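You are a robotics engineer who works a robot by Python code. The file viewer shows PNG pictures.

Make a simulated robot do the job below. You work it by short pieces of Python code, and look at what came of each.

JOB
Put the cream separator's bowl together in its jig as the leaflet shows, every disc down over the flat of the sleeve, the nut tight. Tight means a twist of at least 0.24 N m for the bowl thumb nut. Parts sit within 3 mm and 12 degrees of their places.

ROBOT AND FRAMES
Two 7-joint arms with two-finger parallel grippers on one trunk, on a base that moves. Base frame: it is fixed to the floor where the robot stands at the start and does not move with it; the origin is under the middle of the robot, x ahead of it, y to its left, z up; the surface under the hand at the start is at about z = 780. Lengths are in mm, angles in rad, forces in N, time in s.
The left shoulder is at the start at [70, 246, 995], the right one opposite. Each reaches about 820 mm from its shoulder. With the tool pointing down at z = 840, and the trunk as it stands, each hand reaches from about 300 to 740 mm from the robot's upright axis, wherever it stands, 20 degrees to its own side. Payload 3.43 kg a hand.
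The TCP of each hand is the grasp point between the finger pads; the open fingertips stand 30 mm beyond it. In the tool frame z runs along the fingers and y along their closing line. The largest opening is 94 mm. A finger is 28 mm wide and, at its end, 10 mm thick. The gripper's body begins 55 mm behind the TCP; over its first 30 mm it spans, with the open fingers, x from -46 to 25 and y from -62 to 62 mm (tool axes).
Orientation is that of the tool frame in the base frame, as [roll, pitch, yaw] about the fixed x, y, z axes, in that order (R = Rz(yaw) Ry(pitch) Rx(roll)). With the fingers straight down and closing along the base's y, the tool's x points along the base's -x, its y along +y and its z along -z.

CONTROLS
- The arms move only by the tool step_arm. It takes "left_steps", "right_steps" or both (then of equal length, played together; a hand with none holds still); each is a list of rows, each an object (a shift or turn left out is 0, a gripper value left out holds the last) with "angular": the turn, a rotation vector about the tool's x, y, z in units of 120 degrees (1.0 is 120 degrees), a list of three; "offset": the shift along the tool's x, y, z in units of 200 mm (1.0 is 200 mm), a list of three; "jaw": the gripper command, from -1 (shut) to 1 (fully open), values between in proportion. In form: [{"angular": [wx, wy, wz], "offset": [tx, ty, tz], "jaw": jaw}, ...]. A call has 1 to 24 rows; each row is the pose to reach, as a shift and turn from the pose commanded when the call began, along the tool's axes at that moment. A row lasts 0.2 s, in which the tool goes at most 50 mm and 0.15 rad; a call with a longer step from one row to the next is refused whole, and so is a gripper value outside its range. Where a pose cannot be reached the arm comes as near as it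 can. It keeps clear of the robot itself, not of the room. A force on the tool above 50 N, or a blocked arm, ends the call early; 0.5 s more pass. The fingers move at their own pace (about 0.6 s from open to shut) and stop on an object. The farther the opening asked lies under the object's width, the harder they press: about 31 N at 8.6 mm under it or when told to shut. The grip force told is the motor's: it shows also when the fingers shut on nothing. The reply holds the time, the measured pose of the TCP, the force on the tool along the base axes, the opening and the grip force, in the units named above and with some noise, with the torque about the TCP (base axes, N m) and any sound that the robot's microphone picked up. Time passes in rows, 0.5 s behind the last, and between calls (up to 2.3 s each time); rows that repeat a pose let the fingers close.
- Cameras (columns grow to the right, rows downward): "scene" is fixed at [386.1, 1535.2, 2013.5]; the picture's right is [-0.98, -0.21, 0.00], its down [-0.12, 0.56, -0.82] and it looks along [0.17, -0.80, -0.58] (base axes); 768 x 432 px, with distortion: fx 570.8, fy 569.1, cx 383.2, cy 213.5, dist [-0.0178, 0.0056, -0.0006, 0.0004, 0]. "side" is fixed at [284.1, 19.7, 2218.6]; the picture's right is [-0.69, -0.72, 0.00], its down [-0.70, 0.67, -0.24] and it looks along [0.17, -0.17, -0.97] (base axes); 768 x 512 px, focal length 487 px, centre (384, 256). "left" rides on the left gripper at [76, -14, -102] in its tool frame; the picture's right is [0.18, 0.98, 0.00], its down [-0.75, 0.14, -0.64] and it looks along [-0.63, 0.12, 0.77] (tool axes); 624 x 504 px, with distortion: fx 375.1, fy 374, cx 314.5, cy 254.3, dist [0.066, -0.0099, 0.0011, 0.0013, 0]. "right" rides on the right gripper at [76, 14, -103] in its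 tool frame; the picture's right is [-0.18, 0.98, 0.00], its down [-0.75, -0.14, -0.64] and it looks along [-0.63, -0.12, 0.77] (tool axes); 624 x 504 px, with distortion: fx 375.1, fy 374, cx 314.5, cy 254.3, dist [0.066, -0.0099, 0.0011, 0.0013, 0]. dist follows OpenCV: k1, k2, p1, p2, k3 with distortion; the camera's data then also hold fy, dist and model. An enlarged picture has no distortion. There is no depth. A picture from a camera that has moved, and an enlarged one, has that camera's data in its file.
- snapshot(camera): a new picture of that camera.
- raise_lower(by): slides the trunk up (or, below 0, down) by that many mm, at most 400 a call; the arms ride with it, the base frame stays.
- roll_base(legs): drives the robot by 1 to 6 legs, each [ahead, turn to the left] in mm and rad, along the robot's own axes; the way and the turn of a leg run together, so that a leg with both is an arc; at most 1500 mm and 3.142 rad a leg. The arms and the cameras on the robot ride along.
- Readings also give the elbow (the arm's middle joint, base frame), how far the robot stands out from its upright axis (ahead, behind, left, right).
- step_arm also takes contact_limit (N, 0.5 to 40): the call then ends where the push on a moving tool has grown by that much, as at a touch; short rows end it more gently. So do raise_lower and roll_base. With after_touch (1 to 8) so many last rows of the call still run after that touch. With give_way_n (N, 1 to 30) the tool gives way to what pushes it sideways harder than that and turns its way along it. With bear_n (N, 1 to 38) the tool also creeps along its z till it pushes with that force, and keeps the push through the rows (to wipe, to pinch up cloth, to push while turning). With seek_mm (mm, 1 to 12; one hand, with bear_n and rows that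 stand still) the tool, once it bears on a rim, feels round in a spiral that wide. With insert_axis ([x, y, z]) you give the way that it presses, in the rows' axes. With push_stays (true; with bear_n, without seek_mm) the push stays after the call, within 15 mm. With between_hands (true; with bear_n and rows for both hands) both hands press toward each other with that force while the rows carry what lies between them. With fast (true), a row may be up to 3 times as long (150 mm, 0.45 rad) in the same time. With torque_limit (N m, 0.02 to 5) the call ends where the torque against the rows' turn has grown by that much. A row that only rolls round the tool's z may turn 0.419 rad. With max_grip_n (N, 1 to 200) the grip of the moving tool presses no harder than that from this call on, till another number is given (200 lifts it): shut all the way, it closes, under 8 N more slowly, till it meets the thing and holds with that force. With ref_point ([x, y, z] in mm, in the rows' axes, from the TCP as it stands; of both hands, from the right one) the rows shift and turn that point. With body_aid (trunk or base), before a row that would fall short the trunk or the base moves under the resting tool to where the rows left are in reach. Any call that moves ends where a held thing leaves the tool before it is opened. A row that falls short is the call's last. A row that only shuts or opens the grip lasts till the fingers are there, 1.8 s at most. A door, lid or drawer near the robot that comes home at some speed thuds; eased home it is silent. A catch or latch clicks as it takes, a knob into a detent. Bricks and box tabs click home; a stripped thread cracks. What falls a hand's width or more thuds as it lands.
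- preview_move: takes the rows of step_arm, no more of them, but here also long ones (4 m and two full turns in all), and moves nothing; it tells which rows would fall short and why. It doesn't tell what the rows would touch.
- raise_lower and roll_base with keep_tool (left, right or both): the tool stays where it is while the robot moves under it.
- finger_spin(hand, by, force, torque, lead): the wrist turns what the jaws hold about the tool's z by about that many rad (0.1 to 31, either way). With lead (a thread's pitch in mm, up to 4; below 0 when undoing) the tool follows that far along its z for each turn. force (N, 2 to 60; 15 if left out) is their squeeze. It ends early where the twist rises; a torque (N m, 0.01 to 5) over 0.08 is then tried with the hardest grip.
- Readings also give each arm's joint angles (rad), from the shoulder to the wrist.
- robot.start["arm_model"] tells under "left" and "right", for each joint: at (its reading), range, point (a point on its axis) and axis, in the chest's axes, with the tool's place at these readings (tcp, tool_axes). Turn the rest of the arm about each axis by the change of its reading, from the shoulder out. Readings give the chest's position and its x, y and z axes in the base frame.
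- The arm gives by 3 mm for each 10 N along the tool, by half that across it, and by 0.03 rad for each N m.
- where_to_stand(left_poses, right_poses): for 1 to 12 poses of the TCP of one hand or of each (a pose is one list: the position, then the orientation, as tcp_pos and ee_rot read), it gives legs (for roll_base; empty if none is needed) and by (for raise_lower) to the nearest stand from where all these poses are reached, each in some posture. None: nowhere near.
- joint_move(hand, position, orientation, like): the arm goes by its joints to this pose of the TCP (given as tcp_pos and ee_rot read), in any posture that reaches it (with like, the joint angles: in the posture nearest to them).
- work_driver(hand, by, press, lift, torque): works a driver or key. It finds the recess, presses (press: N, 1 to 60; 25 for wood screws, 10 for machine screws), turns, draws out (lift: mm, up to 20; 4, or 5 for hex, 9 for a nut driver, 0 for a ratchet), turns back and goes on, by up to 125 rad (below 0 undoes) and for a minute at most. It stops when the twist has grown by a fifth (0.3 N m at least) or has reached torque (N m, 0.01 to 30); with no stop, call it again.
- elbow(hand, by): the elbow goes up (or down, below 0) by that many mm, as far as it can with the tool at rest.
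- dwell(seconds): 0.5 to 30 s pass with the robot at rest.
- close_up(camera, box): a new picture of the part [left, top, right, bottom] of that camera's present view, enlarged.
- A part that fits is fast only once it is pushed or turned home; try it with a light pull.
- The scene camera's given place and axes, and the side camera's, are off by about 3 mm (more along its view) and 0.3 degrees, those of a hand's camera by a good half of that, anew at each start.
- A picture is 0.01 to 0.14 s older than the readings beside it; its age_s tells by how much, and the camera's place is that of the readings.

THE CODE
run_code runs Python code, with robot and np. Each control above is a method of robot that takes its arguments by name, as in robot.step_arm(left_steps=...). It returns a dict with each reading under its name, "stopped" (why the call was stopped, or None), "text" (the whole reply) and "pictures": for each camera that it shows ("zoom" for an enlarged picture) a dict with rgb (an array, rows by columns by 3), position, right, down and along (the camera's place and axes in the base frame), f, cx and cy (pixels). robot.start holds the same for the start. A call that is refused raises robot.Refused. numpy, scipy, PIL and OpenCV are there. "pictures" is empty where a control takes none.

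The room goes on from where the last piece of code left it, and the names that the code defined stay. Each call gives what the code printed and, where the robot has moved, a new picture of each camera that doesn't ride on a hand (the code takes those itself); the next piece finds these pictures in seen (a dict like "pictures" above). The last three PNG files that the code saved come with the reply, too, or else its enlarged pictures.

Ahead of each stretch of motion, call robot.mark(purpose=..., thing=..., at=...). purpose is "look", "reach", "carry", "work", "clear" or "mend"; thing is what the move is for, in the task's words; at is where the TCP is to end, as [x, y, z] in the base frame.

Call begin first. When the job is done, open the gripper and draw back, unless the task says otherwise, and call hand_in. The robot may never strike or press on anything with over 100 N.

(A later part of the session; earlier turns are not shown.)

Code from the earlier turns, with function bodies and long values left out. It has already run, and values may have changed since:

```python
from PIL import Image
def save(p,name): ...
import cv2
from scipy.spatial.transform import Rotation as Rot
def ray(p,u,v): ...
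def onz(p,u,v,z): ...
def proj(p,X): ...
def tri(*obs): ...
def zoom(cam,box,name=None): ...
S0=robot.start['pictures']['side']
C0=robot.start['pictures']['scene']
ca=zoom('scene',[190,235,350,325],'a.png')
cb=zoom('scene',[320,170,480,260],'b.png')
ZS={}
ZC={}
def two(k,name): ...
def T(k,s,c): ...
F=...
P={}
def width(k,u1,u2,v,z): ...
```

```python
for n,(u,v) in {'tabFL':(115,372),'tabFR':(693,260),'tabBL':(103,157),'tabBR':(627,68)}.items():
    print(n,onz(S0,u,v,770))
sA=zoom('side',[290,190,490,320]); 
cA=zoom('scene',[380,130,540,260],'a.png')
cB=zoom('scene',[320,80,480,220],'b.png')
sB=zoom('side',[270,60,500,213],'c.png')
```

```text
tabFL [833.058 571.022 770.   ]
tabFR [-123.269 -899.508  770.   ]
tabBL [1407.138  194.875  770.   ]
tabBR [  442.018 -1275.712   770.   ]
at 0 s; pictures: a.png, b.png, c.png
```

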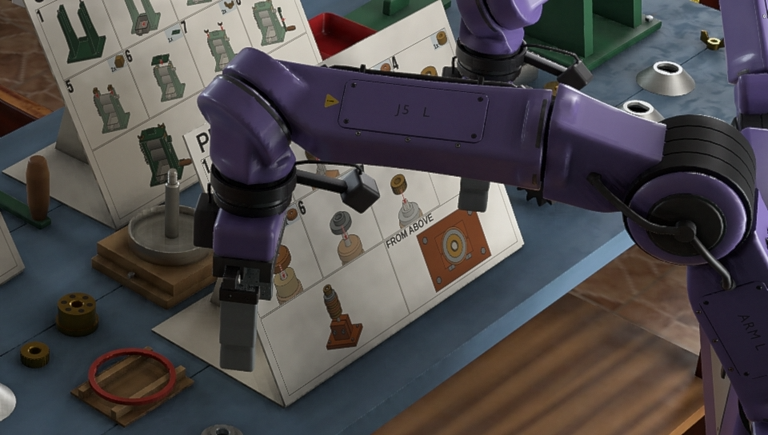

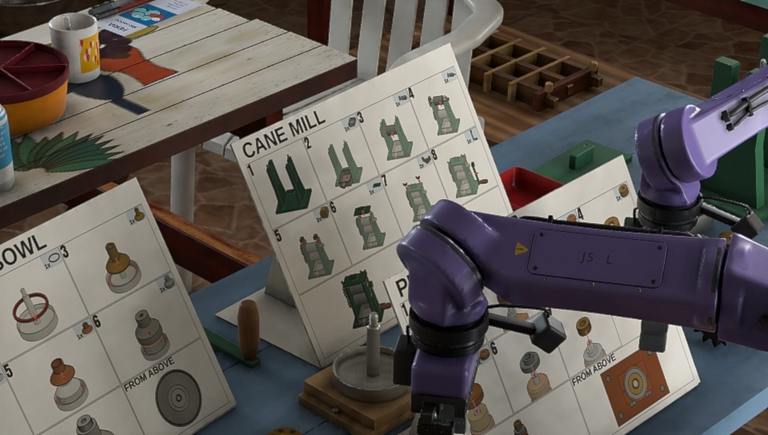

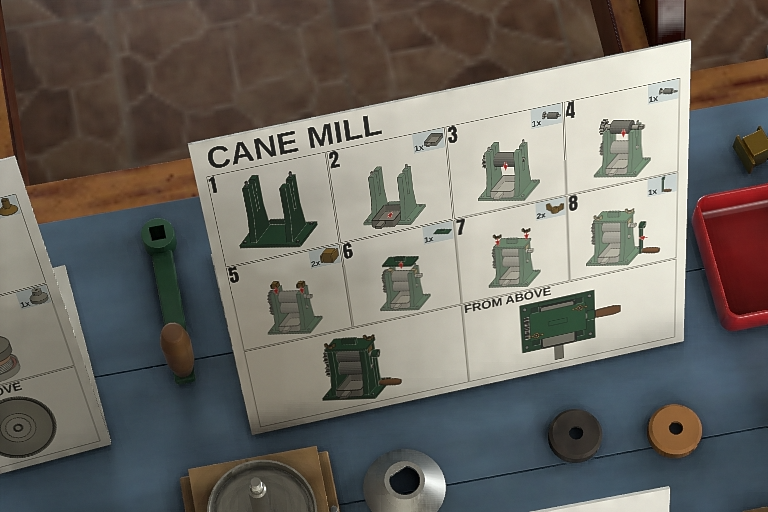

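```python
O={}
O['pumpTL']=tri((sA,68,181),(cA,184,131))
O['pumpTR']=tri((sA,693,67),(cA,441,1))
O['pumpBL']=tri((sA,150,461),(cA,285,406))
O['caneTL']=tri((sB,189,143),(cB,231,142))
O['caneTR']=tri((sB,691,41),(cB,450,44))
O['caneBL']=tri((sB,253,433),(cB,322,368))
O['sepTR']=tri((sB,15,156),(cB,136,178))
O['sepBR']=tri((sB,111,444),(cB,236,404))
O['sepTL']=tri((S0,119.5,146),(C0,227,183))
O['sepBL']=tri((S0,171.5,226.5),(C0,267,266))
O['crank']=tri((sB,174,335),(cB,248,304))
FL=onz(S0,115,372,770);FR=onz(S0,693,260,770)
e=(FL-FR)[:2];e/=np.linalg.norm(e)   # along table to the left
nrm=np.array([e[1],-e[0]])
TH=np.arctan2(nrm[1],nrm[0]);print('heading',TH,np.degrees(TH),nrm,e)
def tf(X): return np.array([nrm@X[:2],e@X[:2],X[2]])
for k,(X,er) in O.items(): print(k,X,er,tf(X))
print('edge',tf(FL),tf(FR))
for k,X in P.items(): print(k,tf(X).round())
print('d3',tf(onz(ZS['d3'],374,229,787)))
print(tf(np.array([0,0,0.])), tf(np.array(robot.start['left_tcp_pos'])), tf(np.array(robot.start['right_tcp_pos'])))
print(robot.start['text'])
```

```text
heading -0.5766060380448697 -33.03709242173081 [ 0.838 -0.545] [0.545 0.838]
pumpTL [ 671.39   -81.524 1038.298] [5.4, 5.4] [ 607.284  297.686 1038.298]
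pumpTR [ 442.193 -436.952 1031.944] [5.9, 5.9] [ 608.917 -125.229 1031.944]
pumpBL [544.522   0.815 772.578] [5.4, 5.4] [456.038 297.547 772.578]
caneTL [ 918.61  -370.423 1032.272] [5.5, 5.5] [ 972.035  190.278 1032.272]
caneTR [ 702.344 -737.576 1026.433] [6.6, 6.6] [ 990.9   -235.418 1026.433]
caneBL [ 787.947 -293.249  767.136] [4.9, 4.9] [820.424 183.739 767.136]
sepTR [1008.407 -261.098 1029.128] [4.0, 4.0] [ 987.711  330.882 1029.128]
sepBR [ 872.922 -188.186  769.85 ] [5.3, 5.3] [834.382 318.142 769.85 ]
sepTL [1204.997  113.171 1031.95 ] [4.4, 4.4] [ 948.472  751.816 1031.95 ]
sepBL [1075.324  182.032  762.358] [2.6, 2.6] [802.223 738.848 762.358]
crank [ 879.897 -287.975  852.66 ] [6.5, 6.5] [894.632 238.289 852.66 ]
edge [387.057 932.866 770.   ] [ 387.057 -821.278  770.   ]
spindle_top [726. 189. 891.]
spindle_sh [726. 189. 873.]
spindle_foot [725. 189. 807.]
jig_corner [786. 249. 794.]
ring_top [593. 385. 786.]
cradle_c1 [552. 437. 771.]
cradle_c2 [553. 333. 771.]
sleeve_top [497. 764. 824.]
sleeve_sh [497. 764. 788.]
sleeve_bot [497. 765. 770.]
d1_top [661. 842. 787.]
d1_bot [661. 842. 767.]
d2_top [690. 515. 787.]
d2_bot [690. 515. 766.]
top_top [841. 849. 805.]
top_bot [841. 849. 766.]
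hood_top [527. 627. 838.]
hood_sh [527. 627. 787.]
nut_top [941. 876. 777.]
d4_top [ 524. -468.  790.]
d5_top [ 554. -586.  790.]
d5_bot [ 554. -586.  770.]
d3 [734.801  50.658 787.   ]
[0. 0. 0.] [ 338.58   493.712 1074.2  ] [422.273  39.622 984.1  ]
time_s: 0.0
left_tcp_pos: [553.0, 229.3, 1074.2]
left_ee_rot: [-3.14, 0.0, -3.141]
left_force: [0.9, 0.0, 0.2]
left_ft_torque: [0.02, -0.02, 0.03]
left_width: 93.9
left_grasp_force: 0.1
left_joint angles: [2.707, 0.044, 0.112, 1.175, 0.506, -1.864, 0.679]
left_elbow: [219.0, 258.2, 1241.6]
right_tcp_pos: [375.6, -197.0, 984.1]
right_ee_rot: [-3.141, 0.002, -3.138]
right_force: [-0.4, 0.6, 0.8]
right_ft_torque: [0.0, 0.04, 0.0]
right_width: 94.1
right_grasp_force: 0.1
right_joint angles: [2.96, 0.74, 0.623, 2.129, -0.213, -1.663, 1.326]
right_elbow: [132.4, -430.3, 1210.5]
trunk travel left (down, up): [-575.0, 265.0]
robot x, y, heading: [1.3, 1.6, 0.003]
stands out: [612.0, 272.0, 309.0, 506.0]
chest position: [-0.1, 0.2, 996.0]
chest axes: [[1.0, 0.0, -0.0001], [0.0, 1.0, 0.0], [0.0001, 0.0, 1.0]]
at 0 s; pictures: none, as the robot has not moved
```

```python
pr=robot.snapshot(camera='right')['pictures']['right'];pl=robot.snapshot(camera='left')['pictures']['left']
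Image.fromarray(np.hstack([pl['rgb'],pr['rgb']])).save('a.png')
for p in (pl,pr): print({k:(v.tolist() if hasattr(v,'tolist') else v) for k,v in p.items() if k!='rgb'})
bS=zoom('side',[350,340,610,512],'b.png'); bC=zoom('scene',[380,230,740,432],'c.png')
```

```text
{'position': [476.1, 215.4, 1177.0], 'right': [-0.1845, 0.9828, 0.0011], 'down': [0.7535, 0.1408, 0.6421], 'along': [0.6309, 0.1193, -0.7666], 'f': 375.1, 'cx': 314.5, 'cy': 254.3, 'fy': 374.0, 'dist': [0.066, -0.0099, 0.0011, 0.0013, 0.0], 'model': 'radial', 'age_s': 0.041}
{'position': [297.1, -183.3, 1086.3], 'right': [0.1829, 0.9831, 0.0003], 'down': [0.7537, -0.1405, 0.642], 'along': [0.6311, -0.1172, -0.7667], 'f': 375.1, 'cx': 314.5, 'cy': 254.3, 'fy': 374.0, 'dist': [0.066, -0.0099, 0.0011, 0.0013, 0.0], 'model': 'radial', 'age_s': 0.037}
at 0 s; pictures: a.png, b.png, c.png
```

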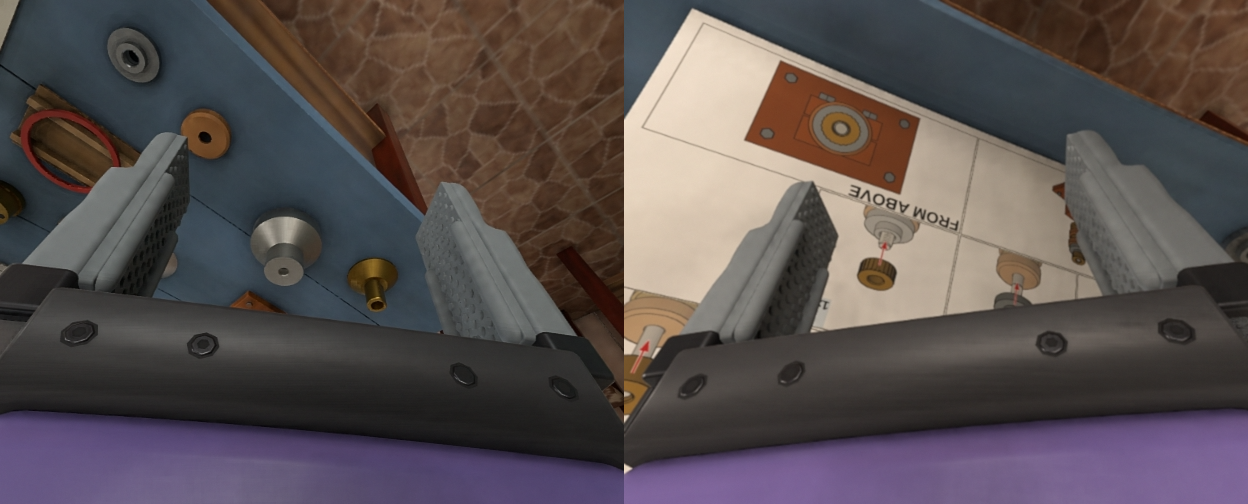

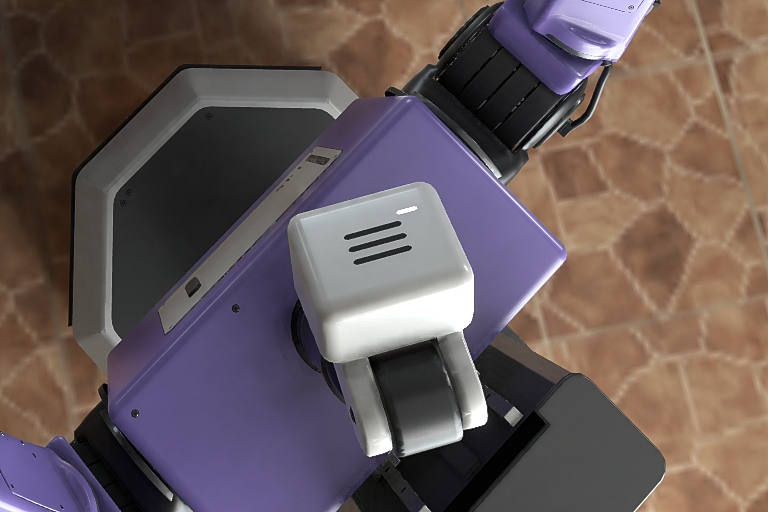

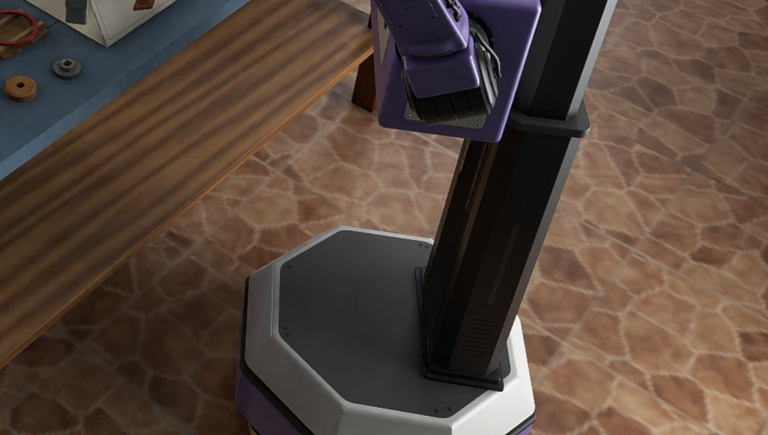

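```python
print(tri((bS,207,107),(bC,281,259)), tri((bS,114,195),(bC,279,338)))
for uv in [(183,66),(74,174),(70,324),(322,68)]: print(onz(bS,*uv,200))
print('leg', tri((C0,310,431),(C0,310,431),(pl,400,170)) if 0 else '')
print('leg foot back-left',tf(onz(C0,232,403,0)),' front-right',tf(onz(bC,362,108,0)))
print('chair feet',tf(onz(C0,82,370,0)),tf(onz(C0,47,320,0)),tf(onz(C0,190,315,0)))
AM=robot.start['arm_model']
def fk(hand,q,pts=False):
    m=AM[hand];R=np.eye(3);t=np.zeros(3);out=[]
    for i in range(7):
        a=np.array(m['axis'][i]);a=a/np.linalg.norm(a);p=np.array(m['point'][i])
        out.append((R@p+t,R@a,R.copy(),t.copy()))
        Ri=Rot.from_rotvec(a*(q[i]-m['at'][i])).as_matrix()
        t=t+R@(p-Ri@p);R=R@Ri
    X=R@np.array(m['tcp'])+t;Rt=R@np.array(m['tool_axes']).T
    return (X,Rt,out) if pts else (X,Rt)
for h in ('left','right'):
    X,Rt,out=fk(h,AM[h]['at'],True)
    print(h,X,[o[0] for o in out])
    print([round(float(np.degrees(np.arccos(out[i][1]@out[i+1][1]))),1) for i in range(6)])
    X,Rt,out=fk(h,np.zeros(7),True);print('zero',X,Rt,[o[0].round() for o in out],[o[1].round(2) for o in out])
z1=zoom('scene',[395,130,625,300]);z2=zoom('side',[380,220,630,400])
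def overlay(p,polys,name,col=(0,255,0),scale=1):
    im=p['rgb'].copy()
    if scale!=1: im=cv2.resize(im,None,fx=scale,fy=scale,interpolation=cv2.INTER_CUBIC)
    for pl_ in polys:
        uv=(proj(p,pl_)+0.5)*scale-0.5
        if len(uv)==1: cv2.drawMarker(im,tuple(np.round(uv[0]).astype(int)),col,cv2.MARKER_CROSS,8,1)
        else: cv2.polylines(im,[np.round(uv*16).astype(np.int32)],False,col,1,cv2.LINE_AA,4)
    if name: Image.fromarray(im).save(name)
    return im
ch=np.array([0,0,996.])
def skel(h):
    X,Rt,out=fk(h,AM[h]['at'],True); return np.array([o[0] for o in out]+[X])+ch
overlay(z1,[skel('left')],'a.png');overlay(z2,[skel('right')],'b.png')
```

```text
(array([197.667, -86.685, 248.147]), [8.1, 8.1]) (array([198.003,  81.171, 228.29 ]), [3.9, 3.9])
[ 248.759 -103.731  200.   ]
[249.695 102.25  200.   ]
[116.23  237.193 200.   ]
[ 114.513 -238.987  200.   ]
leg 
leg foot back-left [983.912 899.083   0.   ]  front-right [ 461.476 -713.262    0.   ]
chair feet [1599.691 1278.215    0.   ] [2028.873 1278.849   -0.   ] [1569.077  763.655   -0.   ]
left [552.6 229.6  79. ] [array([ 69.9, 177.1,   0.1]), array([ 69.9, 246.3,   0.1]), array([106.4, 250.1,  78.8]), array([218.3, 255.7, 250.3]), array([326.1, 249. , 276.3]), array([552.6, 229.6, 269. ]), array([552.6, 229.6, 214. ])]
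[90.0, 90.0, 90.0, 90.0, 60.0, 60.0]
zero [  69.921  246.217 -813.967] [[-1. -0.  0.]
 [-0.  1. -0.]
 [-0. -0. -1.]] [array([ 70., 177.,   0.]), array([ 70., 246.,   0.]), array([ 70., 246., -87.]), array([  40.,  246., -289.]), array([  70.,  246., -397.]), array([  70.,  246., -624.]), array([  70.,  246., -679.])] [array([ 0., -1.,  0.]), array([1., 0., 0.]), array([-0., -0.,  1.]), array([-0.,  1., -0.]), array([-0.,  0.,  1.]), array([ 0.  , -0.87,  0.5 ]), array([-0.,  0.,  1.])]
right [ 374.6 -197.3  -10.8] [array([  69.9, -177. ,    0.1]), array([  69.9, -246.2,    0.1]), array([  81.4, -304.8,   63.2]), array([ 134.2, -428.7,  217.5]), array([ 222.7, -361.6,  220.3]), array([ 374.4, -197.2,  179.2]), array([ 374.5, -197.2,  124.2])]
[90.0, 90.0, 90.0, 90.0, 60.0, 60.0]
zero [  70.022 -246.348 -813.909] [[-1.  0.  0.]
 [ 0.  1. -0.]
 [-0. -0. -1.]] [array([  70., -177.,    0.]), array([  70., -246.,    0.]), array([  70., -246.,  -87.]), array([  40., -246., -289.]), array([  70., -246., -396.]), array([  70., -246., -624.]), array([  70., -246., -679.])] [array([ 0., -1.,  0.]), array([-1.,  0., -0.]), array([ 0.,  0., -1.]), array([0., 1., 0.]), array([ 0.,  0., -1.]), array([-0.  , -0.87, -0.5 ]), array([ 0., -0., -1.])]
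at 0 s; pictures: a.png, b.png
```

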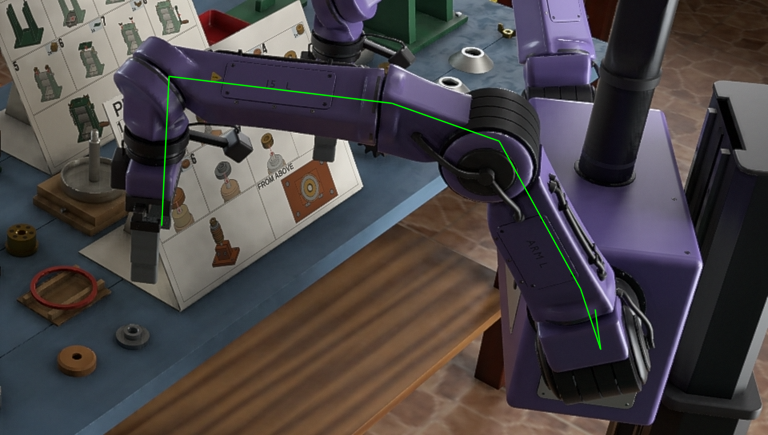

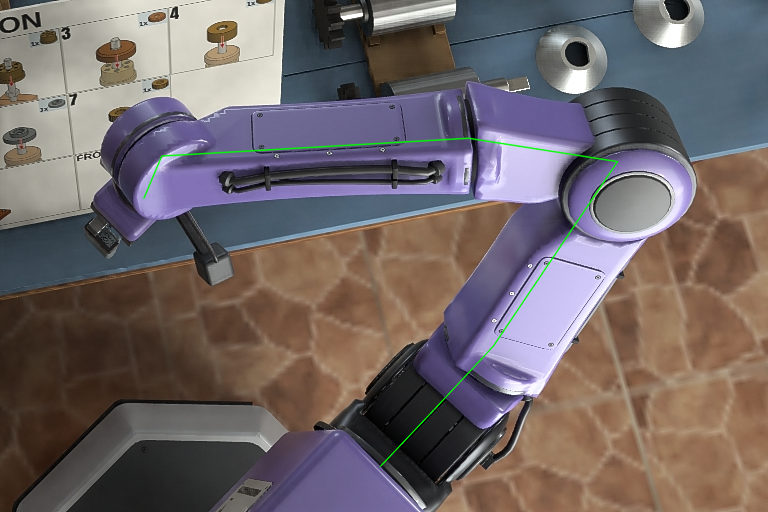

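```python
for i in range(4):
    r=robot.snapshot(camera='right');p=r['pictures']['right'];print(p['position'],p['along'].round(4),[k for k in r.keys()] if i==0 else '')
print(r['text'])
r=robot.preview_move(right_steps=[{'offset':[0.5,-1.0,0]},{'offset':[1.5,-2.0,0.5]},{'offset':[2.2,-2.1,0.8]}]);print(r)
print([m for m in dir(robot) if not m.startswith('_')])
```

```text
[ 297.1 -183.3 1086.3] [ 0.631 -0.117 -0.767] ['stopped', 'text', 'taken', 'pictures']
[ 297.1 -183.3 1086.3] [ 0.631 -0.117 -0.767] 
[ 297.1 -183.3 1086.3] [ 0.631 -0.117 -0.767] 
[ 297.1 -183.3 1086.3] [ 0.631 -0.117 -0.767] 
taken
{'stopped': None, 'text': 'right hand would fall short: row 2, 3 (row 2: joint 2, 6 at its end (1 is at the shoulder); short by 61.0 mm and 0.0 rad; another posture of the arm reaches the last pose; with body_aid the robot looks for a place from which the rows are in reach)', 'right hand would fall short': 'row 2, 3 (row 2: joint 2, 6 at its end (1 is at the shoulder); short by 61.0 mm and 0.0 rad; another posture of the arm reaches the last pose; with body_aid the robot looks for a place from which the rows are in reach)', 'pictures': {}}
['Refused', 'start']
at 0 s; pictures: scene, side
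```

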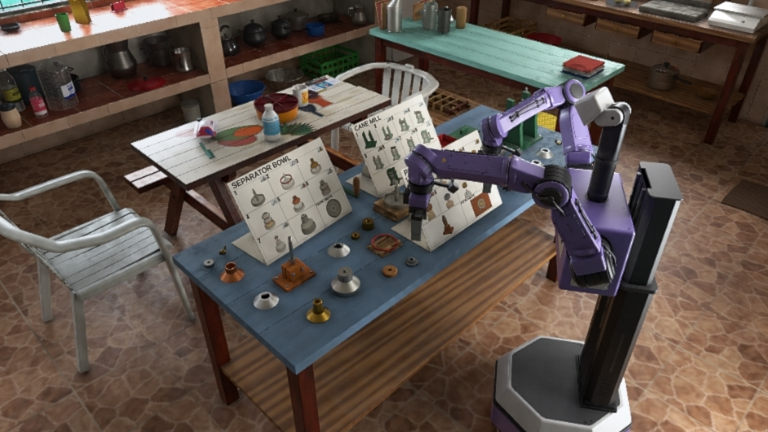

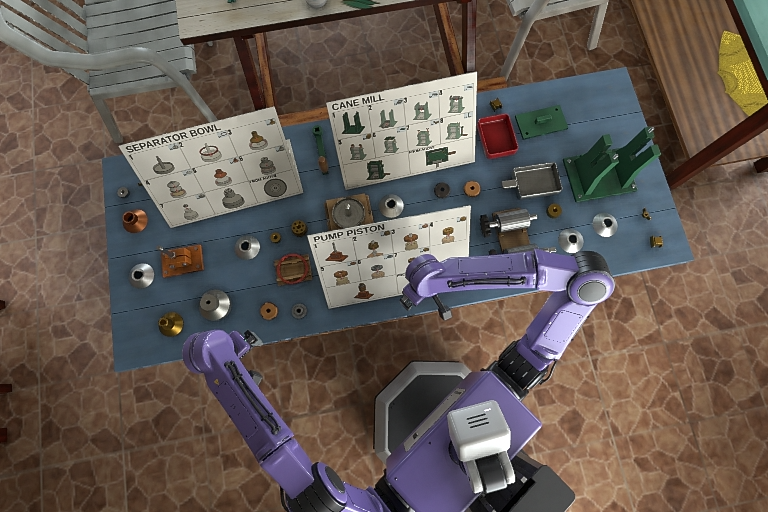

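```python
from scipy.optimize import lsq_linear
RNG=np.array(AM['right']['range'])
def jac(hand,q):
    X,R,out=fk(hand,q,True)
    J=np.zeros((6,7))
    for i,(p,a,_,_) in enumerate(out):
        J[:3,i]=np.cross(a,X-p)/1000;J[3:,i]=a*0.3
    return X,R,J,out
def ik(hand,q,Xt,Rt,it=30):
    q=np.array(q,float)
    for _ in range(it):
        X,R,J,_o=jac(hand,q)
        er=np.r_[(Xt-X)/1000,0.3*Rot.from_matrix(Rt@R.T).as_rotvec()]
        if np.linalg.norm(er)<1e-4: break
        A=np.vstack([J,0.01*np.eye(7)]);b=np.r_[er,np.zeros(7)]
        dq=lsq_linear(A,b,bounds=(np.minimum(RNG[:,0]-q,-1e-9),np.maximum(RNG[:,1]-q,1e-9)),method='bvls').x
        q+=dq*min(1,0.3/(np.abs(dq).max()+1e-9))
    X,R=fk(hand,q)
    return q,np.linalg.norm(Xt-X)
def Rdown(yaw): # yaw: azimuth of the tool's -x (the way the camera looks)
    return Rot.from_euler('z',yaw).as_matrix()@np.diag([-1.,1,-1])
def simpath(hand,q,pts,verbose=True):
    q=np.array(q,float);X,R=fk(hand,q);y0=np.arctan2(-R[1,0],-R[0,0])
    for Xt,yt in pts:
        Xt=np.array(Xt,float);n=int(max(np.linalg.norm(Xt-X)/20,abs(yt-y0)/0.08,1))+1;worst=0
        for s in np.linspace(0,1,n+1)[1:]:
            q,er=ik(hand,q,X+(Xt-X)*s,Rdown(y0+(yt-y0)*s));worst=max(worst,er)
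        X=Xt;y0=yt
        if verbose: print(Xt,round(yt,2),'q',q.round(2),'elbow',fk(hand,q,True)[2][3][0].round(),'err',round(worst,1))
    return q
q0=AM['right']['at']
simpath('right',q0,[([275,-397,-11],0),([75,-597,-111],0),([-65,-617,-171],0)])
print()
simpath('right',q0,[([300,-480,-150],0),([300,-480,-310],0),([300,-480,-40],0),([100,-616,-40],0),([100,-616,-250],0)])
```

```text
[ 275. -397.  -11.] 0 q [ 1.68  1.83  2.12  2.3   0.18 -2.86  1.87] elbow [  18. -532.   10.] err 0.1
[  75. -597. -111.] 0 q [ 1.89  2.57  1.79  2.06 -0.34 -2.86  0.75] elbow [-148. -428.  -65.] err 17.9
[ -65. -617. -171.] 0 q [ 1.95  2.57  1.75  1.57 -0.59 -2.86  0.21] elbow [-143. -428.  -78.] err 90.7

[ 300. -480. -150.] 0 q [ 2.48  2.12  1.04  2.23 -0.46 -2.86  1.48] elbow [   2. -506. -112.] err 0.1
[ 300. -480. -310.] 0 q [ 2.67  2.56  0.64  2.16 -1.37 -2.5   0.86] elbow [ -16. -419. -218.] err 0.0
[ 300. -480.  -40.] 0 q [ 1.89  1.88  1.79  2.11 -0.08 -2.86  1.57] elbow [  11. -531.  -13.] err 0.0
[ 100. -616.  -40.] 0 q [ 1.68  2.48  2.    1.95 -0.16 -2.86  0.78] elbow [-141. -446.  -10.] err 0.0
[ 100. -616. -250.] 0 q [ 0.64  2.52  1.54  2.05 -0.8  -0.87 -0.5 ] elbow [ -62. -438.  174.] err 12.8
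at 0 s; pictures: none, as the robot has not moved
```

```python
def ft(n,e_,z): return np.array([*(n*nrm+e_*e),z])
# rod jig and mill frame
rod=tri((S0,162,249),(ca,478,12));print('rod top',tf(rod[0]),rod[1])
print('pump foot back corner',tf(onz(cb,338,283,770)),'strut',tf(onz(cb,424,243,770)))
mS=zoom('side',[550,110,690,215],'a.png');mC=zoom('scene',[480,70,600,175],'b.png')
DZ=8
def quad(a,b,c,d,n=14,m=22):
    a,b,c,d=map(np.array,(a,b,c,d));s=np.linspace(0,1,m)[:,None,None];t=np.linspace(0,1,n)[None,:,None]
    return ((a*(1-s)+b*s)*(1-t)+(d*(1-s)+c*s)*t).reshape(-1,3)
OBS={'pump':quad((608,298,1046),(608,-126,1046),(456,-126,778),(456,298,778),20,30),
 'cane':quad((972,190,1042),(990,-236,1042),(838,-242,778),(820,184,778)),
 'sep':quad((948,752,1042),(988,331,1042),(834,318,778),(795,739,778))}
OBS['rod']=np.array([[*tf(rod[0])[:2],z] for z in np.linspace(830,rod[0][2]+10,10)])
def segd(Pn,a,b):
    ab=b-a;t=np.clip((Pn-a)@ab/(ab@ab+1e-9),0,1);return np.linalg.norm(Pn-a-t[:,None]*ab,axis=1).min()
def to_tab(st,X):  # chest frame -> table frame ; st=(n,e,phi,z)
    c,s=np.cos(st[2]),np.sin(st[2]);X=np.array(X,float)
    return np.array([st[0]+c*X[0]-s*X[1],st[1]+s*X[0]+c*X[1],st[3]+X[2]])
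def to_ch(st,X):
    c,s=np.cos(st[2]),np.sin(st[2]);d=np.array(X,float)-[st[0],st[1],st[3]]
    return np.array([c*d[0]+s*d[1],-s*d[0]+c*d[1],d[2]])
def caps(q,hand='right'):
    X,R,o=fk(hand,q,True);sg=1 if hand=='right' else -1
    t=lambda v:X+R@np.array(v,float)
    return {'upper':(o[1][0],o[3][0],65),'fore1':(o[3][0],o[4][0],60),'fore':(o[4][0],o[5][0],52),'wrist':(o[5][0],o[5][0]+1,72),
      'tool':(o[5][0],t([-8,0,-85]),52),'body':(t([-10,-45,-70]),t([-10,45,-70]),38),'cam':(t([80,14*sg,-108]),t([80,14*sg,-107]),27),
      'fing':(t([0,-48,-50]),t([0,-48,16]),17),'fing2':(t([0,48,-50]),t([0,48,16]),17)}
def clear(st,q,hand='right'):
    best=(1e9,)
    for k,(a,b,r_) in caps(q,hand).items():
        a=to_tab(st,a);b=to_tab(st,b)
        for o,Pn in OBS.items():
            d=segd(Pn,a,b)-r_
            if d<best[0]: best=(round(d),k,o)
    return best
rng=np.random.default_rng(0)
def postures(st,Xtab,yaw_tab,N=40):
    Xc=to_ch(st,Xtab);R=Rdown(yaw_tab-st[2]);res=[]
    for _ in range(N):
        q,er=ik('right',rng.uniform(RNG[:,0]*0.9,RNG[:,1]*0.9),Xc,R,40)
        if er<0.5 and (fk('right',q)[1][:,0]@R[:,0])>0.999: res.append(q)
    return res
for st in [(110,-50,np.pi/2,1200),(110,100,np.pi/2,1200)]:
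    print(st)
    L=postures(st,(726,189,850),np.pi/2,60)
    L.sort(key=lambda q:-fk('right',q,True)[2][3][0][2])
    for q in L: print(q.round(2),fk('right',q,True)[2][3][0].round(),clear(st,q))
```

```text
.51  0.48  2.27] [ 132. -496.  135.] (45, 'wrist', 'pump')
[-0.74  2.41  2.27  1.8  -2.75  0.49  1.48] [ 220. -456.  135.] (45, 'wrist', 'pump')
[ 2.33  0.69 -0.87  1.79  0.81 -0.53 -1.52] [ 235. -447.  130.] (45, 'wrist', 'pump')
[ 2.95  1.   -1.    1.79 -0.57 -0.53 -0.47] [ 112. -503.  130.] (45, 'wrist', 'pump')
[ 2.95  1.   -1.    1.79 -0.57 -0.54 -0.47] [ 111. -504.  129.] (45, 'wrist', 'pump')
[ 2.96  1.01 -1.    1.79 -0.58 -0.54 -0.46] [ 110. -504.  129.] (45, 'wrist', 'pump')
[ 2.97  1.01 -1.    1.8   2.27  0.54  2.41] [ 109. -504.  129.] (45, 'wrist', 'pump')
[-0.84  2.48  2.27  1.79  0.89 -0.55 -1.57] [ 242. -443.  128.] (45, 'wrist', 'pump')
[0.21 2.04 1.94 1.79 1.86 0.71 2.59] [  58. -517.  105.] (45, 'wrist', 'pump')
[ 2.09  0.53 -0.91  1.79 -2.22  0.73  1.03] [ 285. -413.  103.] (42, 'fore', 'pump')
[ 0.3   2.02  1.89  1.79 -0.96 -0.76 -0.15] [  49. -519.   99.] (45, 'wrist', 'pump')
[ 2.05  0.5  -0.92  1.79  1.39 -0.78 -1.75] [ 294. -405.   95.] (40, 'fore', 'pump')
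[ 0.47  2.    1.79  1.79 -1.03 -0.82 -0.09] [  33. -521.   88.] (45, 'wrist', 'pump')
[ 1.99  0.46 -0.93  1.79 -2.1   0.83  0.94] [ 304. -397.   86.] (36, 'fore', 'pump')
[ 0.5   2.    1.77  1.79 -1.04 -0.84 -0.08] [  30. -522.   86.] (45, 'wrist', 'pump')
[0.82 1.99 1.57 1.79 1.49 0.97 2.62] [   4. -523.   61.] (45, 'wrist', 'pump')
[1.13 2.   1.37 1.79 1.33 1.1  2.6 ] [ -18. -522.   35.] (45, 'wrist', 'pump')
[ 1.24  2.01  1.3   1.79 -1.24 -1.16  0.07] [ -25. -520.   24.] (45, 'wrist', 'pump')
[ 1.27  2.02  1.28  1.8  -1.24 -1.17  0.08] [ -27. -520.   21.] (45, 'wrist', 'pump')
[ 1.31  2.02  1.26  1.79 -1.25 -1.19  0.08] [ -29. -519.   17.] (45, 'wrist', 'pump')
[ 1.66  0.26 -1.07  1.8  -1.88  1.22  0.76] [ 343. -346.   11.] (9, 'fore', 'pump')
[ 1.61  0.24 -1.09  1.8   2.   -1.28 -1.68] [ 346. -340.   -2.] (3, 'fore', 'pump')
[ 1.54  0.2  -1.13  1.8  -1.82  1.37  0.72] [ 348. -330.  -22.] (-6, 'fore', 'pump')
[ 1.45  0.16 -1.18  1.8  -1.79  1.46  0.7 ] [ 348. -320.  -44.] (-15, 'fore', 'pump')
[ 1.31  0.11 -1.26  1.79 -1.74  1.63  0.67] [ 343. -306.  -82.] (-31, 'fore', 'pump')
[ 2.09  2.25  0.91  1.79 -1.42 -1.7   0.19] [ -64. -485.  -98.] (-14, 'fore1', 'pump')
[ 1.23  0.09 -1.31  1.8  -1.71  1.72  0.66] [ 337. -300. -102.] (-40, 'fore', 'pump')
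[ 2.11  2.27  0.9   1.79 -1.43 -1.72  0.2 ] [ -64. -483. -102.] (-18, 'fore1', 'pump')
[2.16 2.29 0.89 1.79 0.62 1.76 2.26] [ -64. -480. -111.] (-27, 'fore1', 'pump')
[2.18 2.3  0.89 1.79 0.59 1.78 2.24] [ -64. -477. -116.] (-31, 'fore1', 'pump')
[ 1.16  0.07 -1.35  1.8   2.57 -1.8  -1.37] [ 330. -295. -120.] (-45, 'fore', 'pump')
[-0.92  0.82 -2.26  1.8  -1.46 -1.82  0.21] [ -63. -473. -125.] (-40, 'fore1', 'pump')
[ 1.    0.04 -1.45  1.8   2.79 -1.97 -1.21] [ 310. -288. -159.] (-49, 'fore', 'pump')
[-0.73  0.7  -2.27  1.79  0.3   2.01  2.03] [ -53. -450. -167.] (-56, 'fore1', 'pump')
[-0.65  0.65 -2.26  1.79  0.18  2.1   1.94] [ -46. -440. -184.] (-53, 'fore1', 'pump')
[ 2.54  2.53  0.88  1.79 -1.55 -2.15  0.23] [ -40. -432. -195.] (-58, 'fore1', 'pump')
[-0.59  0.61 -2.26  1.79  0.08  2.16  1.87] [ -39. -431. -197.] (-58, 'fore1', 'pump')
[ 0.81  0.03 -1.57  1.8  -1.59  2.17  0.62] [ 280. -285. -198.] (-48, 'fore', 'pump')
[2.59 2.56 0.89 1.79 0.01 2.21 1.81] [ -33. -425. -205.] (-54, 'fore1', 'pump')
[-0.51  0.56 -2.24  1.8  -1.58 -2.25  0.23] [ -28. -419. -212.] (-56, 'fore1', 'pump')
[-0.49  0.55 -2.24  1.79 -0.08  2.27  1.74] [ -25. -417. -216.] (-57, 'fore1', 'pump')
(110, 100, 1.5707963267948966, 1200)
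[0.02 2.22 1.62 1.94 2.86 0.33 1.7 ] [  68. -494.  152.] (45, 'wrist', 'pump')
[0.04 2.22 1.61 1.94 2.82 0.34 1.74] [  65. -494.  152.] (45, 'wrist', 'pump')
[ 2.97  0.91 -1.44  1.94  0.33 -0.34 -1.64] [ 101. -493.  152.] (45, 'wrist', 'pump')
[ 2.97  0.91 -1.44  1.94  0.33 -0.34 -1.64] [ 101. -492.  152.] (45, 'wrist', 'pump')
[0.04 2.22 1.61 1.94 2.82 0.34 1.74] [  65. -494.  152.] (45, 'wrist', 'pump')
[ 2.96  0.91 -1.43  1.94  0.34 -0.34 -1.65] [ 102. -492.  152.] (45, 'wrist', 'pump')
[ 2.95  0.91 -1.43  1.94  0.36 -0.34 -1.66] [ 103. -492.  152.] (45, 'wrist', 'pump')
[ 2.95  0.91 -1.43  1.94  0.37 -0.34 -1.67] [ 103. -492.  152.] (45, 'wrist', 'pump')
[ 0.1   2.22  1.58  1.94 -0.28 -0.35 -1.13] [  55. -494.  151.] (45, 'wrist', 'pump')
[ 2.8   0.89 -1.37  1.94  0.68 -0.38 -1.9 ] [ 129. -490.  149.] (45, 'wrist', 'pump')
[-0.36  2.25  1.78  1.94  0.71 -0.39 -1.92] [ 131. -489.  148.] (45, 'wrist', 'pump')
[-0.48  2.27  1.83  1.94 -2.44  0.44  0.86] [ 152. -486.  143.] (45, 'wrist', 'pump')
[ 2.53  0.84 -1.26  1.94  1.13 -0.51 -2.17] [ 176. -481.  135.] (45, 'wrist', 'pump')
[0.53 2.25 1.39 1.94 1.99 0.53 2.29] [ -15. -491.  134.] (45, 'wrist', 'pump')
[0.55 2.25 1.38 1.94 1.96 0.54 2.3 ] [ -18. -490.  132.] (45, 'wrist', 'pump')
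[-0.65  2.31  1.9   1.94  1.18 -0.54 -2.19] [ 183. -480.  132.] (45, 'wrist', 'pump')
[-0.66  2.31  1.9   1.94  1.19 -0.54 -2.2 ] [ 184. -479.  132.] (45, 'wrist', 'pump')
[-0.67  2.31  1.9   1.94  1.2  -0.55 -2.2 ] [ 186. -479.  131.] (45, 'wrist', 'pump')
[-0.67  2.31  1.9   1.94  1.21 -0.55 -2.2 ] [ 186. -479.  131.] (45, 'wrist', 'pump')
[0.59 2.25 1.36 1.94 1.92 0.56 2.31] [ -24. -489.  130.] (45, 'wrist', 'pump')
[ 0.59  2.25  1.36  1.94 -0.94 -0.56 -0.54] [ -24. -489.  130.] (45, 'wrist', 'pump')
[ 2.43  0.82 -1.23  1.94 -2.18  0.58  0.63] [ 193. -477.  127.] (45, 'wrist', 'pump')
[0.63 2.26 1.35 1.94 1.88 0.58 2.33] [ -30. -488.  127.] (45, 'wrist', 'pump')
[ 2.41  0.82 -1.22  1.94 -2.17  0.59  0.61] [ 196. -476.  126.] (45, 'wrist', 'pump')
[-0.73  2.32  1.92  1.94 -2.17  0.59  0.61] [ 196. -476.  126.] (45, 'wrist', 'pump')
[ 2.38  0.81 -1.21  1.94 -2.14  0.61  0.59] [ 201. -475.  123.] (45, 'wrist', 'pump')
[ 2.32  0.79 -1.19  1.94  1.38 -0.65 -2.26] [ 212. -472.  117.] (45, 'wrist', 'pump')
[ 0.76  2.28  1.3   1.94 -1.06 -0.66 -0.44] [ -50. -485.  116.] (45, 'wrist', 'pump')
[ 0.76  2.28  1.29  1.94 -1.06 -0.67 -0.43] [ -51. -484.  115.] (45, 'wrist', 'pump')
[-0.88  2.37  1.96  1.94  1.44 -0.7  -2.27] [ 221. -469.  111.] (45, 'wrist', 'pump')
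[ 2.14  0.74 -1.15  1.94  1.57 -0.8  -2.28] [ 242. -461.   96.] (45, 'wrist', 'pump')
[-1.15  2.46  2.02  1.94  1.72 -0.92 -2.26] [ 265. -450.   73.] (45, 'wrist', 'pump')
[ 1.92  0.65 -1.11  1.94 -1.88  0.99  0.37] [ 275. -444.   60.] (43, 'fore', 'pump')
[ 1.9   0.65 -1.11  1.94 -1.87  1.    0.36] [ 277. -442.   57.] (42, 'fore', 'pump')
[ 1.23  2.4   1.15  1.94 -1.28 -1.02 -0.25] [-119. -461.   54.] (45, 'wrist', 'pump')
[ 1.36  2.45  1.12  1.94 -1.32 -1.13 -0.22] [-133. -452.   31.] (40, 'fore', 'pump')
[ 1.36  2.45  1.12  1.94 -1.32 -1.13 -0.22] [-133. -452.   31.] (40, 'fore', 'pump')
[ 1.49  2.5   1.11  1.94 -1.35 -1.26 -0.19] [-146. -441.    5.] (30, 'fore', 'pump')
[ 1.54  0.49 -1.1   1.94 -1.76  1.37  0.27] [ 312. -406.  -22.] (11, 'fore', 'pump')
[ 1.39  0.43 -1.12  1.94 -1.72  1.53  0.24] [ 316. -390.  -59.] (-8, 'fore', 'pump')
[ 1.07  0.29 -1.19  1.94  2.69 -1.88 -1.73] [ 301. -357. -138.] (-48, 'fore', 'pump')
[-0.87  0.31 -1.96  1.94  0.2   2.08  1.64] [-127. -360. -181.] (-48, 'fore', 'pump')
[ 0.89  0.23 -1.25  1.94 -1.61  2.08  0.19] [ 278. -339. -181.] (-49, 'fore', 'pump')
[ 0.86  0.22 -1.25  1.94 -1.61  2.11  0.19] [ 274. -337. -186.] (-47, 'fore', 'pump')
[ 0.64  0.16 -1.34  1.94 -1.56  2.34  0.19] [ 234. -321. -229.] (-47, 'fore', 'pump')
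[-0.52  0.19 -1.85  1.94 -1.61 -2.45 -0.09] [ -61. -328. -247.] (-50, 'fore', 'pump')
[ 0.3   0.11 -1.49  1.94 -1.45  2.66  0.23] [ 152. -306. -273.] (-48, 'fore', 'pump')
[ 0.2   0.1  -1.53  1.94 -1.4   2.73  0.26] [ 125. -304. -280.] (-49, 'fore', 'pump')
[-0.17  0.12 -1.7   1.94 -1.76 -2.74 -0.17] [  26. -309. -281.] (-48, 'fore', 'pump')
[-0.16  0.12 -1.7   1.94 -1.76 -2.74 -0.17] [  28. -309. -281.] (-48, 'fore', 'pump')
[-0.16  0.11 -1.7   1.94 -1.76 -2.74 -0.17] [  29. -309. -281.] (-47, 'fore', 'pump')
[-0.13  0.11 -1.68  1.94 -1.79 -2.76 -0.19] [  38. -308. -283.] (-45, 'fore', 'pump')
[-0.02  0.1  -1.63  1.94 -1.2   2.79  0.42] [  67. -305. -285.] (-46, 'fore', 'pump')
at 0 s; pictures: a.png, b.png
```

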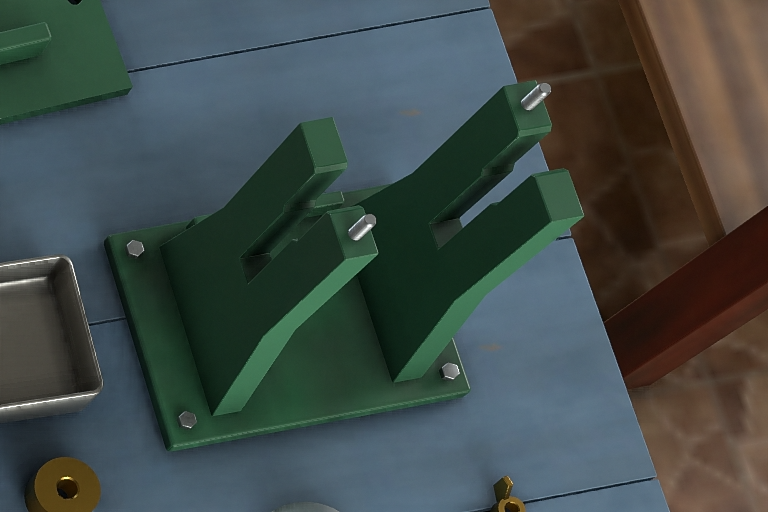

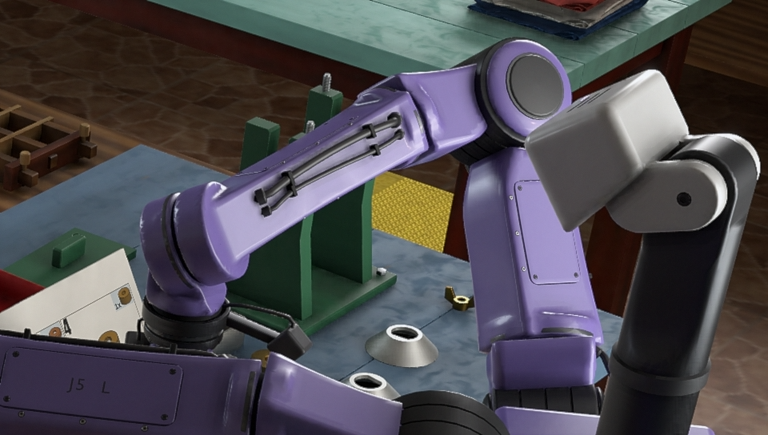

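```python
def flatdir(k,a,b,c,z):
    A=tf(onz(ZS[k],*a,z));B=tf(onz(ZS[k],*b,z));C=tf(onz(ZS[k],*c,z))
    t=(B-A)[:2];t/=np.linalg.norm(t);nn=np.array([t[1],-t[0]]);d=nn@(A-C)[:2]
    if d<0: nn=-nn;d=-d
    return round(np.degrees(np.arctan2(nn[1],nn[0]))),round(d,1),round(np.linalg.norm(B-A),1)
print('d1',flatdir('d1',(327,203),(387,219),(338,252),786))
print('d2',flatdir('d2',(412,226),(399,293),(364,255),786))
print('d3',flatdir('d3',(323,216),(381,182),(374,231),785))
print('d4',flatdir('d4',(446,207),(457,279),(411,243),788))
print('d5',flatdir('d5',(366,211),(392,272),(417,230),788))
print('top',flatdir('top',(345,205),(378,211),(358,245),786))
print('sleeve',flatdir('sleeve',(245,274),(325,282),(291,237),824))
print('rod top',tf(rod[0]),rod[1])
print('pump foot back corner',tf(onz(cb,338,283,770)),'strut',tf(onz(cb,424,243,770)))
m1=tri((mS,368,220),(mC,310,123));m2=tri((mS,545,88),(mC,326,75));print(tf(m1[0]),m1[1],tf(m2[0]),m2[1])
print('mill plate',tf(onz(mS,170,449,775)),tf(onz(mS,469,393,775)))
zt=zoom('side',[124,213,142,225],'a.png');zs_=zoom('side',[158,317,179,331],'b.png')
```

```text
d1 (-26, np.float64(11.4), np.float64(16.6))
d2 (-108, np.float64(11.0), np.float64(18.3))
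d3 (21, np.float64(10.8), np.float64(18.3))
d4 (-98, np.float64(10.6), np.float64(19.6))
d5 (96, np.float64(10.9), np.float64(17.6))
top (-22, np.float64(10.1), np.float64(9.1))
sleeve (163, np.float64(10.0), np.float64(19.9))
rod top [682.249 709.033 930.123] [8.8, 8.8]
pump foot back corner [653.726 300.721 770.   ] strut [643.184 216.354 770.   ]
[ 688.29  -556.441  998.16 ] [8.8, 8.8] [ 748.484 -679.17   997.381] [10.0, 10.0]
mill plate [ 634.098 -521.172  775.   ] [ 634.36  -722.042  775.   ]
at 0 s; pictures: a.png, b.png
```

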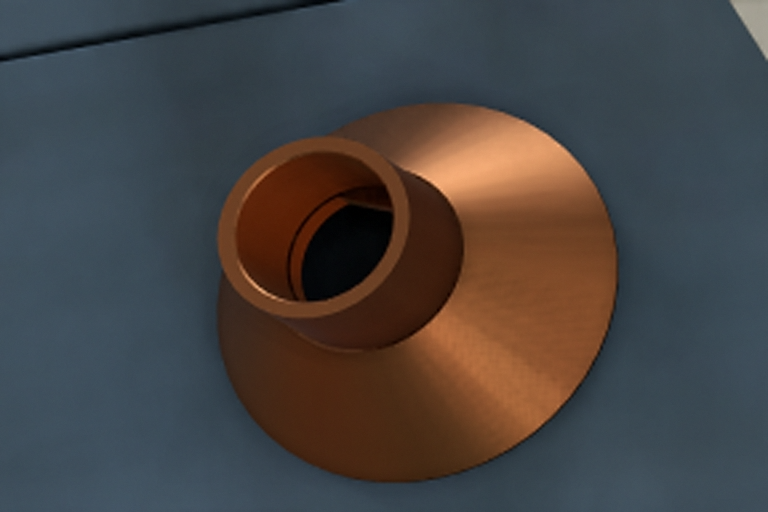

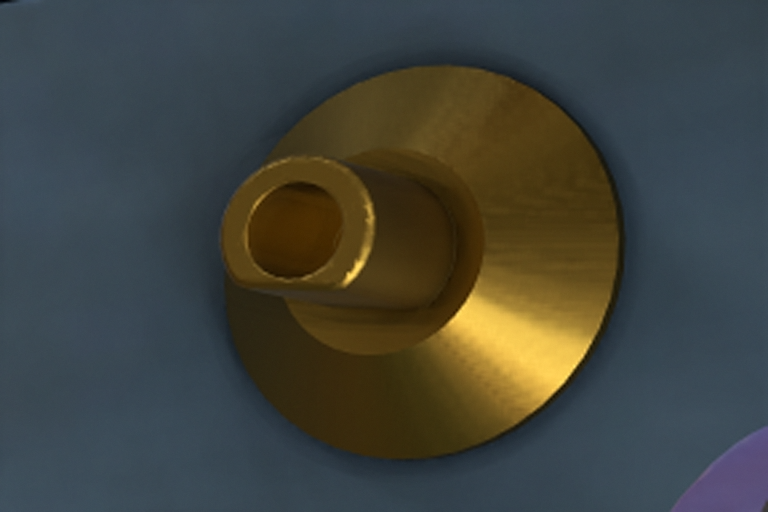

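```python
OBS['mill']=np.vstack([np.array([[n_,e_,z] for z in np.linspace(790,1010,10) for n_ in np.linspace(645+35*min(1,(z-790)/130),760,4)]) for e_ in (-545,-568,-668,-692)])
D=np.radians
def simt(st,q,pts,tag=''):
    q=np.array(q,float);X,R=fk('right',q);y0=np.arctan2(-R[1,0],-R[0,0])
    y0=simt.y if simt.y is not None else y0
    for p in pts:
        Xt=to_ch(st,p[:3]);yt=D(p[3])-st[2];n=int(max(np.linalg.norm(Xt-X)/25,abs(yt-y0)/0.1,1))+1;worst=0;cl=(1e9,)
        for s in np.linspace(0,1,n+1)[1:]:
            q,er=ik('right',q,X+(Xt-X)*s,Rdown(y0+(yt-y0)*s));worst=max(worst,er);cl=min(cl,clear(st,q))
        X=Xt;y0=yt
    simt.y=y0
    print(tag,pts[-1],q.round(2),'elb',fk('right',q,True)[2][3][0].round(),'err',round(worst,1),cl)
    return q
def best_up(st,X,yaw,seed):
    q,er=ik('right',seed,to_ch(st,X),Rdown(D(yaw)-st[2]),60);return q
def plan(Z,ec):
    S=lambda e_:(110,e_,np.pi/2,Z)
    simt.y=0
    q=best_up(S(ec),(636,400,950),90,[2.6,0.6,-0.7,2.0,0.3,-0.8,-0.6]);print('first',q.round(2),fk('right',q,True)[2][3][0].round())
    q=simt(S(ec),q,[(636,385,820,90)],'ring')
    q=simt(S(ec),q,[(660,390,960,90),(769,330,960,90),(769,189,960,90),(769,189,860,90)],'jig')
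    q=simt(S(ec),q,[(769,189,980,90),(726,380,980,150)],'out')
    q=simt(S(ec+250),q,[(497,764,950,253),(497,764,840,253)],'sleeve')
    q=simt(S(ec+250),q,[(497,764,1000,253),(726,189+250,1000,90)],'back')
    q=simt(S(ec),q,[(726,189,880,90)],'jig')
    q=simt(S(ec),q,[(726,189,950,90),(720,400,950,30),(690,515,950,-18),(690,515,810,-18)],'d2')
    q=simt(S(ec),q,[(690,515,960,-18),(720,400,960,30),(726,189,960,90),(726,189,870,90)],'jig')
    q=simt(S(ec),q,[(726,189,950,90),(735,51,950,80),(735,51,810,80)],'d3')
    q=simt(S(ec),q,[(735,51,960,80),(726,189,960,59),(726,189,870,59)],'jig')
    q=simt(S(ec),q,[(726,189,1000,60)],'up')
    q=simt(S(ec+450),q,[(661,842,950,64),(661,842,810,64)],'d1')
    return q
plan(1170,50)
```

```text
first [ 2.7   0.37 -0.71  1.97  0.23 -0.7  -0.64] [ 202. -370.  228.]
ring (636, 385, 820, 90) [ 2.38  0.61 -0.56  1.88  0.14 -0.37 -0.76] elb [ 245. -426.  148.] err 0.0 (-1, 'cam', 'pump')
jig (769, 189, 860, 90) [ 2.89  0.84 -1.3   1.8   0.24 -0.55 -1.34] elb [ 120. -481.  164.] err 0.0 (20, 'fing', 'cane')
out (726, 380, 980, 150) [ 2.84  0.58 -0.82  1.73  0.06 -0.92 -1.63] elb [ 159. -422.  214.] err 0.0 (53, 'body', 'pump')
sleeve (497, 764, 840, 253) [ 2.28  0.6   0.    1.78 -0.61 -0.64 -2.46] elb [ 271. -409.  134.] err 0.0 (111, 'body', 'rod')
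back (726, 439, 1000, 90) [ 2.89  0.35 -1.39  2.05  0.5  -0.84 -1.39] elb [ 140. -373.  252.] err 0.0 (81, 'fing', 'rod')
jig (726, 189, 880, 90) [ 2.82  0.69 -1.29  2.    0.45 -0.49 -1.52] elb [ 143. -452.  193.] err 0.0 (35, 'body', 'pump')
d2 (690, 515, 810, -18) [ 1.79  0.29 -0.71  1.23  1.17 -0.99  0.98] elb [ 340. -348.   38.] err 0.0 (91, 'fing2', 'sep')
jig (726, 189, 870, 90) [ 2.81  0.72 -1.27  1.99  0.46 -0.47 -1.54] elb [ 144. -458.  186.] err 0.0 (45, 'body', 'pump')
d3 (735, 51, 810, 80) [ 2.97  1.   -1.68  1.87  0.87 -0.45 -2.06] elb [  90. -505.  131.] err 0.0 (30, 'fing', 'cane')
jig (726, 189, 870, 59) [ 2.53  0.64 -1.22  1.99  1.   -0.6  -1.34] elb [ 202. -442.  170.] err 0.0 (38, 'cam', 'pump')
up (726, 189, 1000, 60) [ 2.6   0.31 -1.43  2.05  0.94 -0.97 -1.13] elb [ 210. -362.  228.] err 0.0 (39, 'cam', 'pump')
d1 (661, 842, 810, 64) [ 2.07  0.36 -0.69  1.77  1.14 -0.63 -0.93] elb [ 313. -365.  108.] err 0.0 (69, 'cam', 'rod')
at 0 s; pictures: none, as the robot has not moved
```

```python
OBS['rod']=np.array([[682,709,z] for z in np.linspace(830,940,10)])
LAST=dict(robot.start);LOG=[]
def wrap(a): return (a+np.pi)%(2*np.pi)-np.pi
def stand(r=None):
    r=r or LAST;c=tf(np.array(r['chest position']));ax=np.array(r['chest axes'])[0]
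    return (c[0],c[1],np.arctan2(ax[1],ax[0])-TH,c[2])
def pose(r=None):
    r=r or LAST
    return np.array(r['right_tcp_pos'],float),Rot.from_euler('xyz',r['right_ee_rot']).as_matrix()
def psi(R): return np.degrees(wrap(np.arctan2(-R[1,0],-R[0,0])-TH))
def RT(ps): return Rdown(D(ps)+TH)
def rep(r,tag=''):
    global LAST
    LAST=r;LOG.append(r);X,R=pose(r);q=np.array(r['right_joint angles']);st=stand(r)
    print(tag,'t',r['time_s'],'stop:',r['stopped'],'| tcp',tf(X).round(1),'psi',round(psi(R),1),'zaxis',tf(R[:,2])[:2].round(3),'| F',tf(np.array(r['right_force'])).round(1),'T',tf(np.array(r['right_ft_torque'])).round(2),'w',r['right_width'],'g',r['right_grasp_force'])
    print('    q',q.round(2),'elb',tf(np.array(r['right_elbow'])).round(),'stand',np.round([st[0],st[1],np.degrees(st[2]),st[3]],1),clear(st,q))
    extra={k:v for k,v in r.items() if k not in robot.start and k!='pictures'}
    if extra: print('    ',extra)
    return r
st=(110,71,np.pi/2,1166)
simt.y=0
q1=best_up(st,(604,427,960),165,[2.6,0.5,-0.6,1.95,0.2,-0.7,-1.9]);print(q1.round(2),fk('right',q1,True)[2][3][0].round())
q0=np.array(q0)
for s in np.linspace(0,1,9):
    q=q0+(q1-q0)*s;X,R=fk('right',q);print(round(s,2),to_tab(st,X).round(),R[:,2].round(2),clear(st,q))
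```

```text
[ 2.75  0.31 -0.65  2.04  0.2  -0.71 -1.85] [ 194. -351.  241.]
0.0 [ 307.  446. 1155.] [ 0. -0. -1.] (205, 'upper', 'pump')
0.12 [ 318.  450. 1115.] [-0.12  0.07 -0.99] (207, 'upper', 'pump')
0.25 [ 335.  453. 1078.] [-0.19  0.14 -0.97] (209, 'upper', 'pump')
0.38 [ 359.  457. 1045.] [-0.22  0.2  -0.95] (211, 'upper', 'pump')
0.5 [ 391.  459. 1014.] [-0.21  0.24 -0.95] (176, 'cam', 'pump')
0.62 [432. 458. 989.] [-0.17  0.25 -0.95] (131, 'cam', 'pump')
0.75 [482. 454. 969.] [-0.11  0.21 -0.97] (95, 'cam', 'pump')
0.88 [540. 444. 959.] [-0.05  0.13 -0.99] (80, 'cam', 'pump')
1.0 [604. 427. 960.] [ 0. -0. -1.] (51, 'body', 'pump')
at 0 s; pictures: none, as the robot has not moved
```

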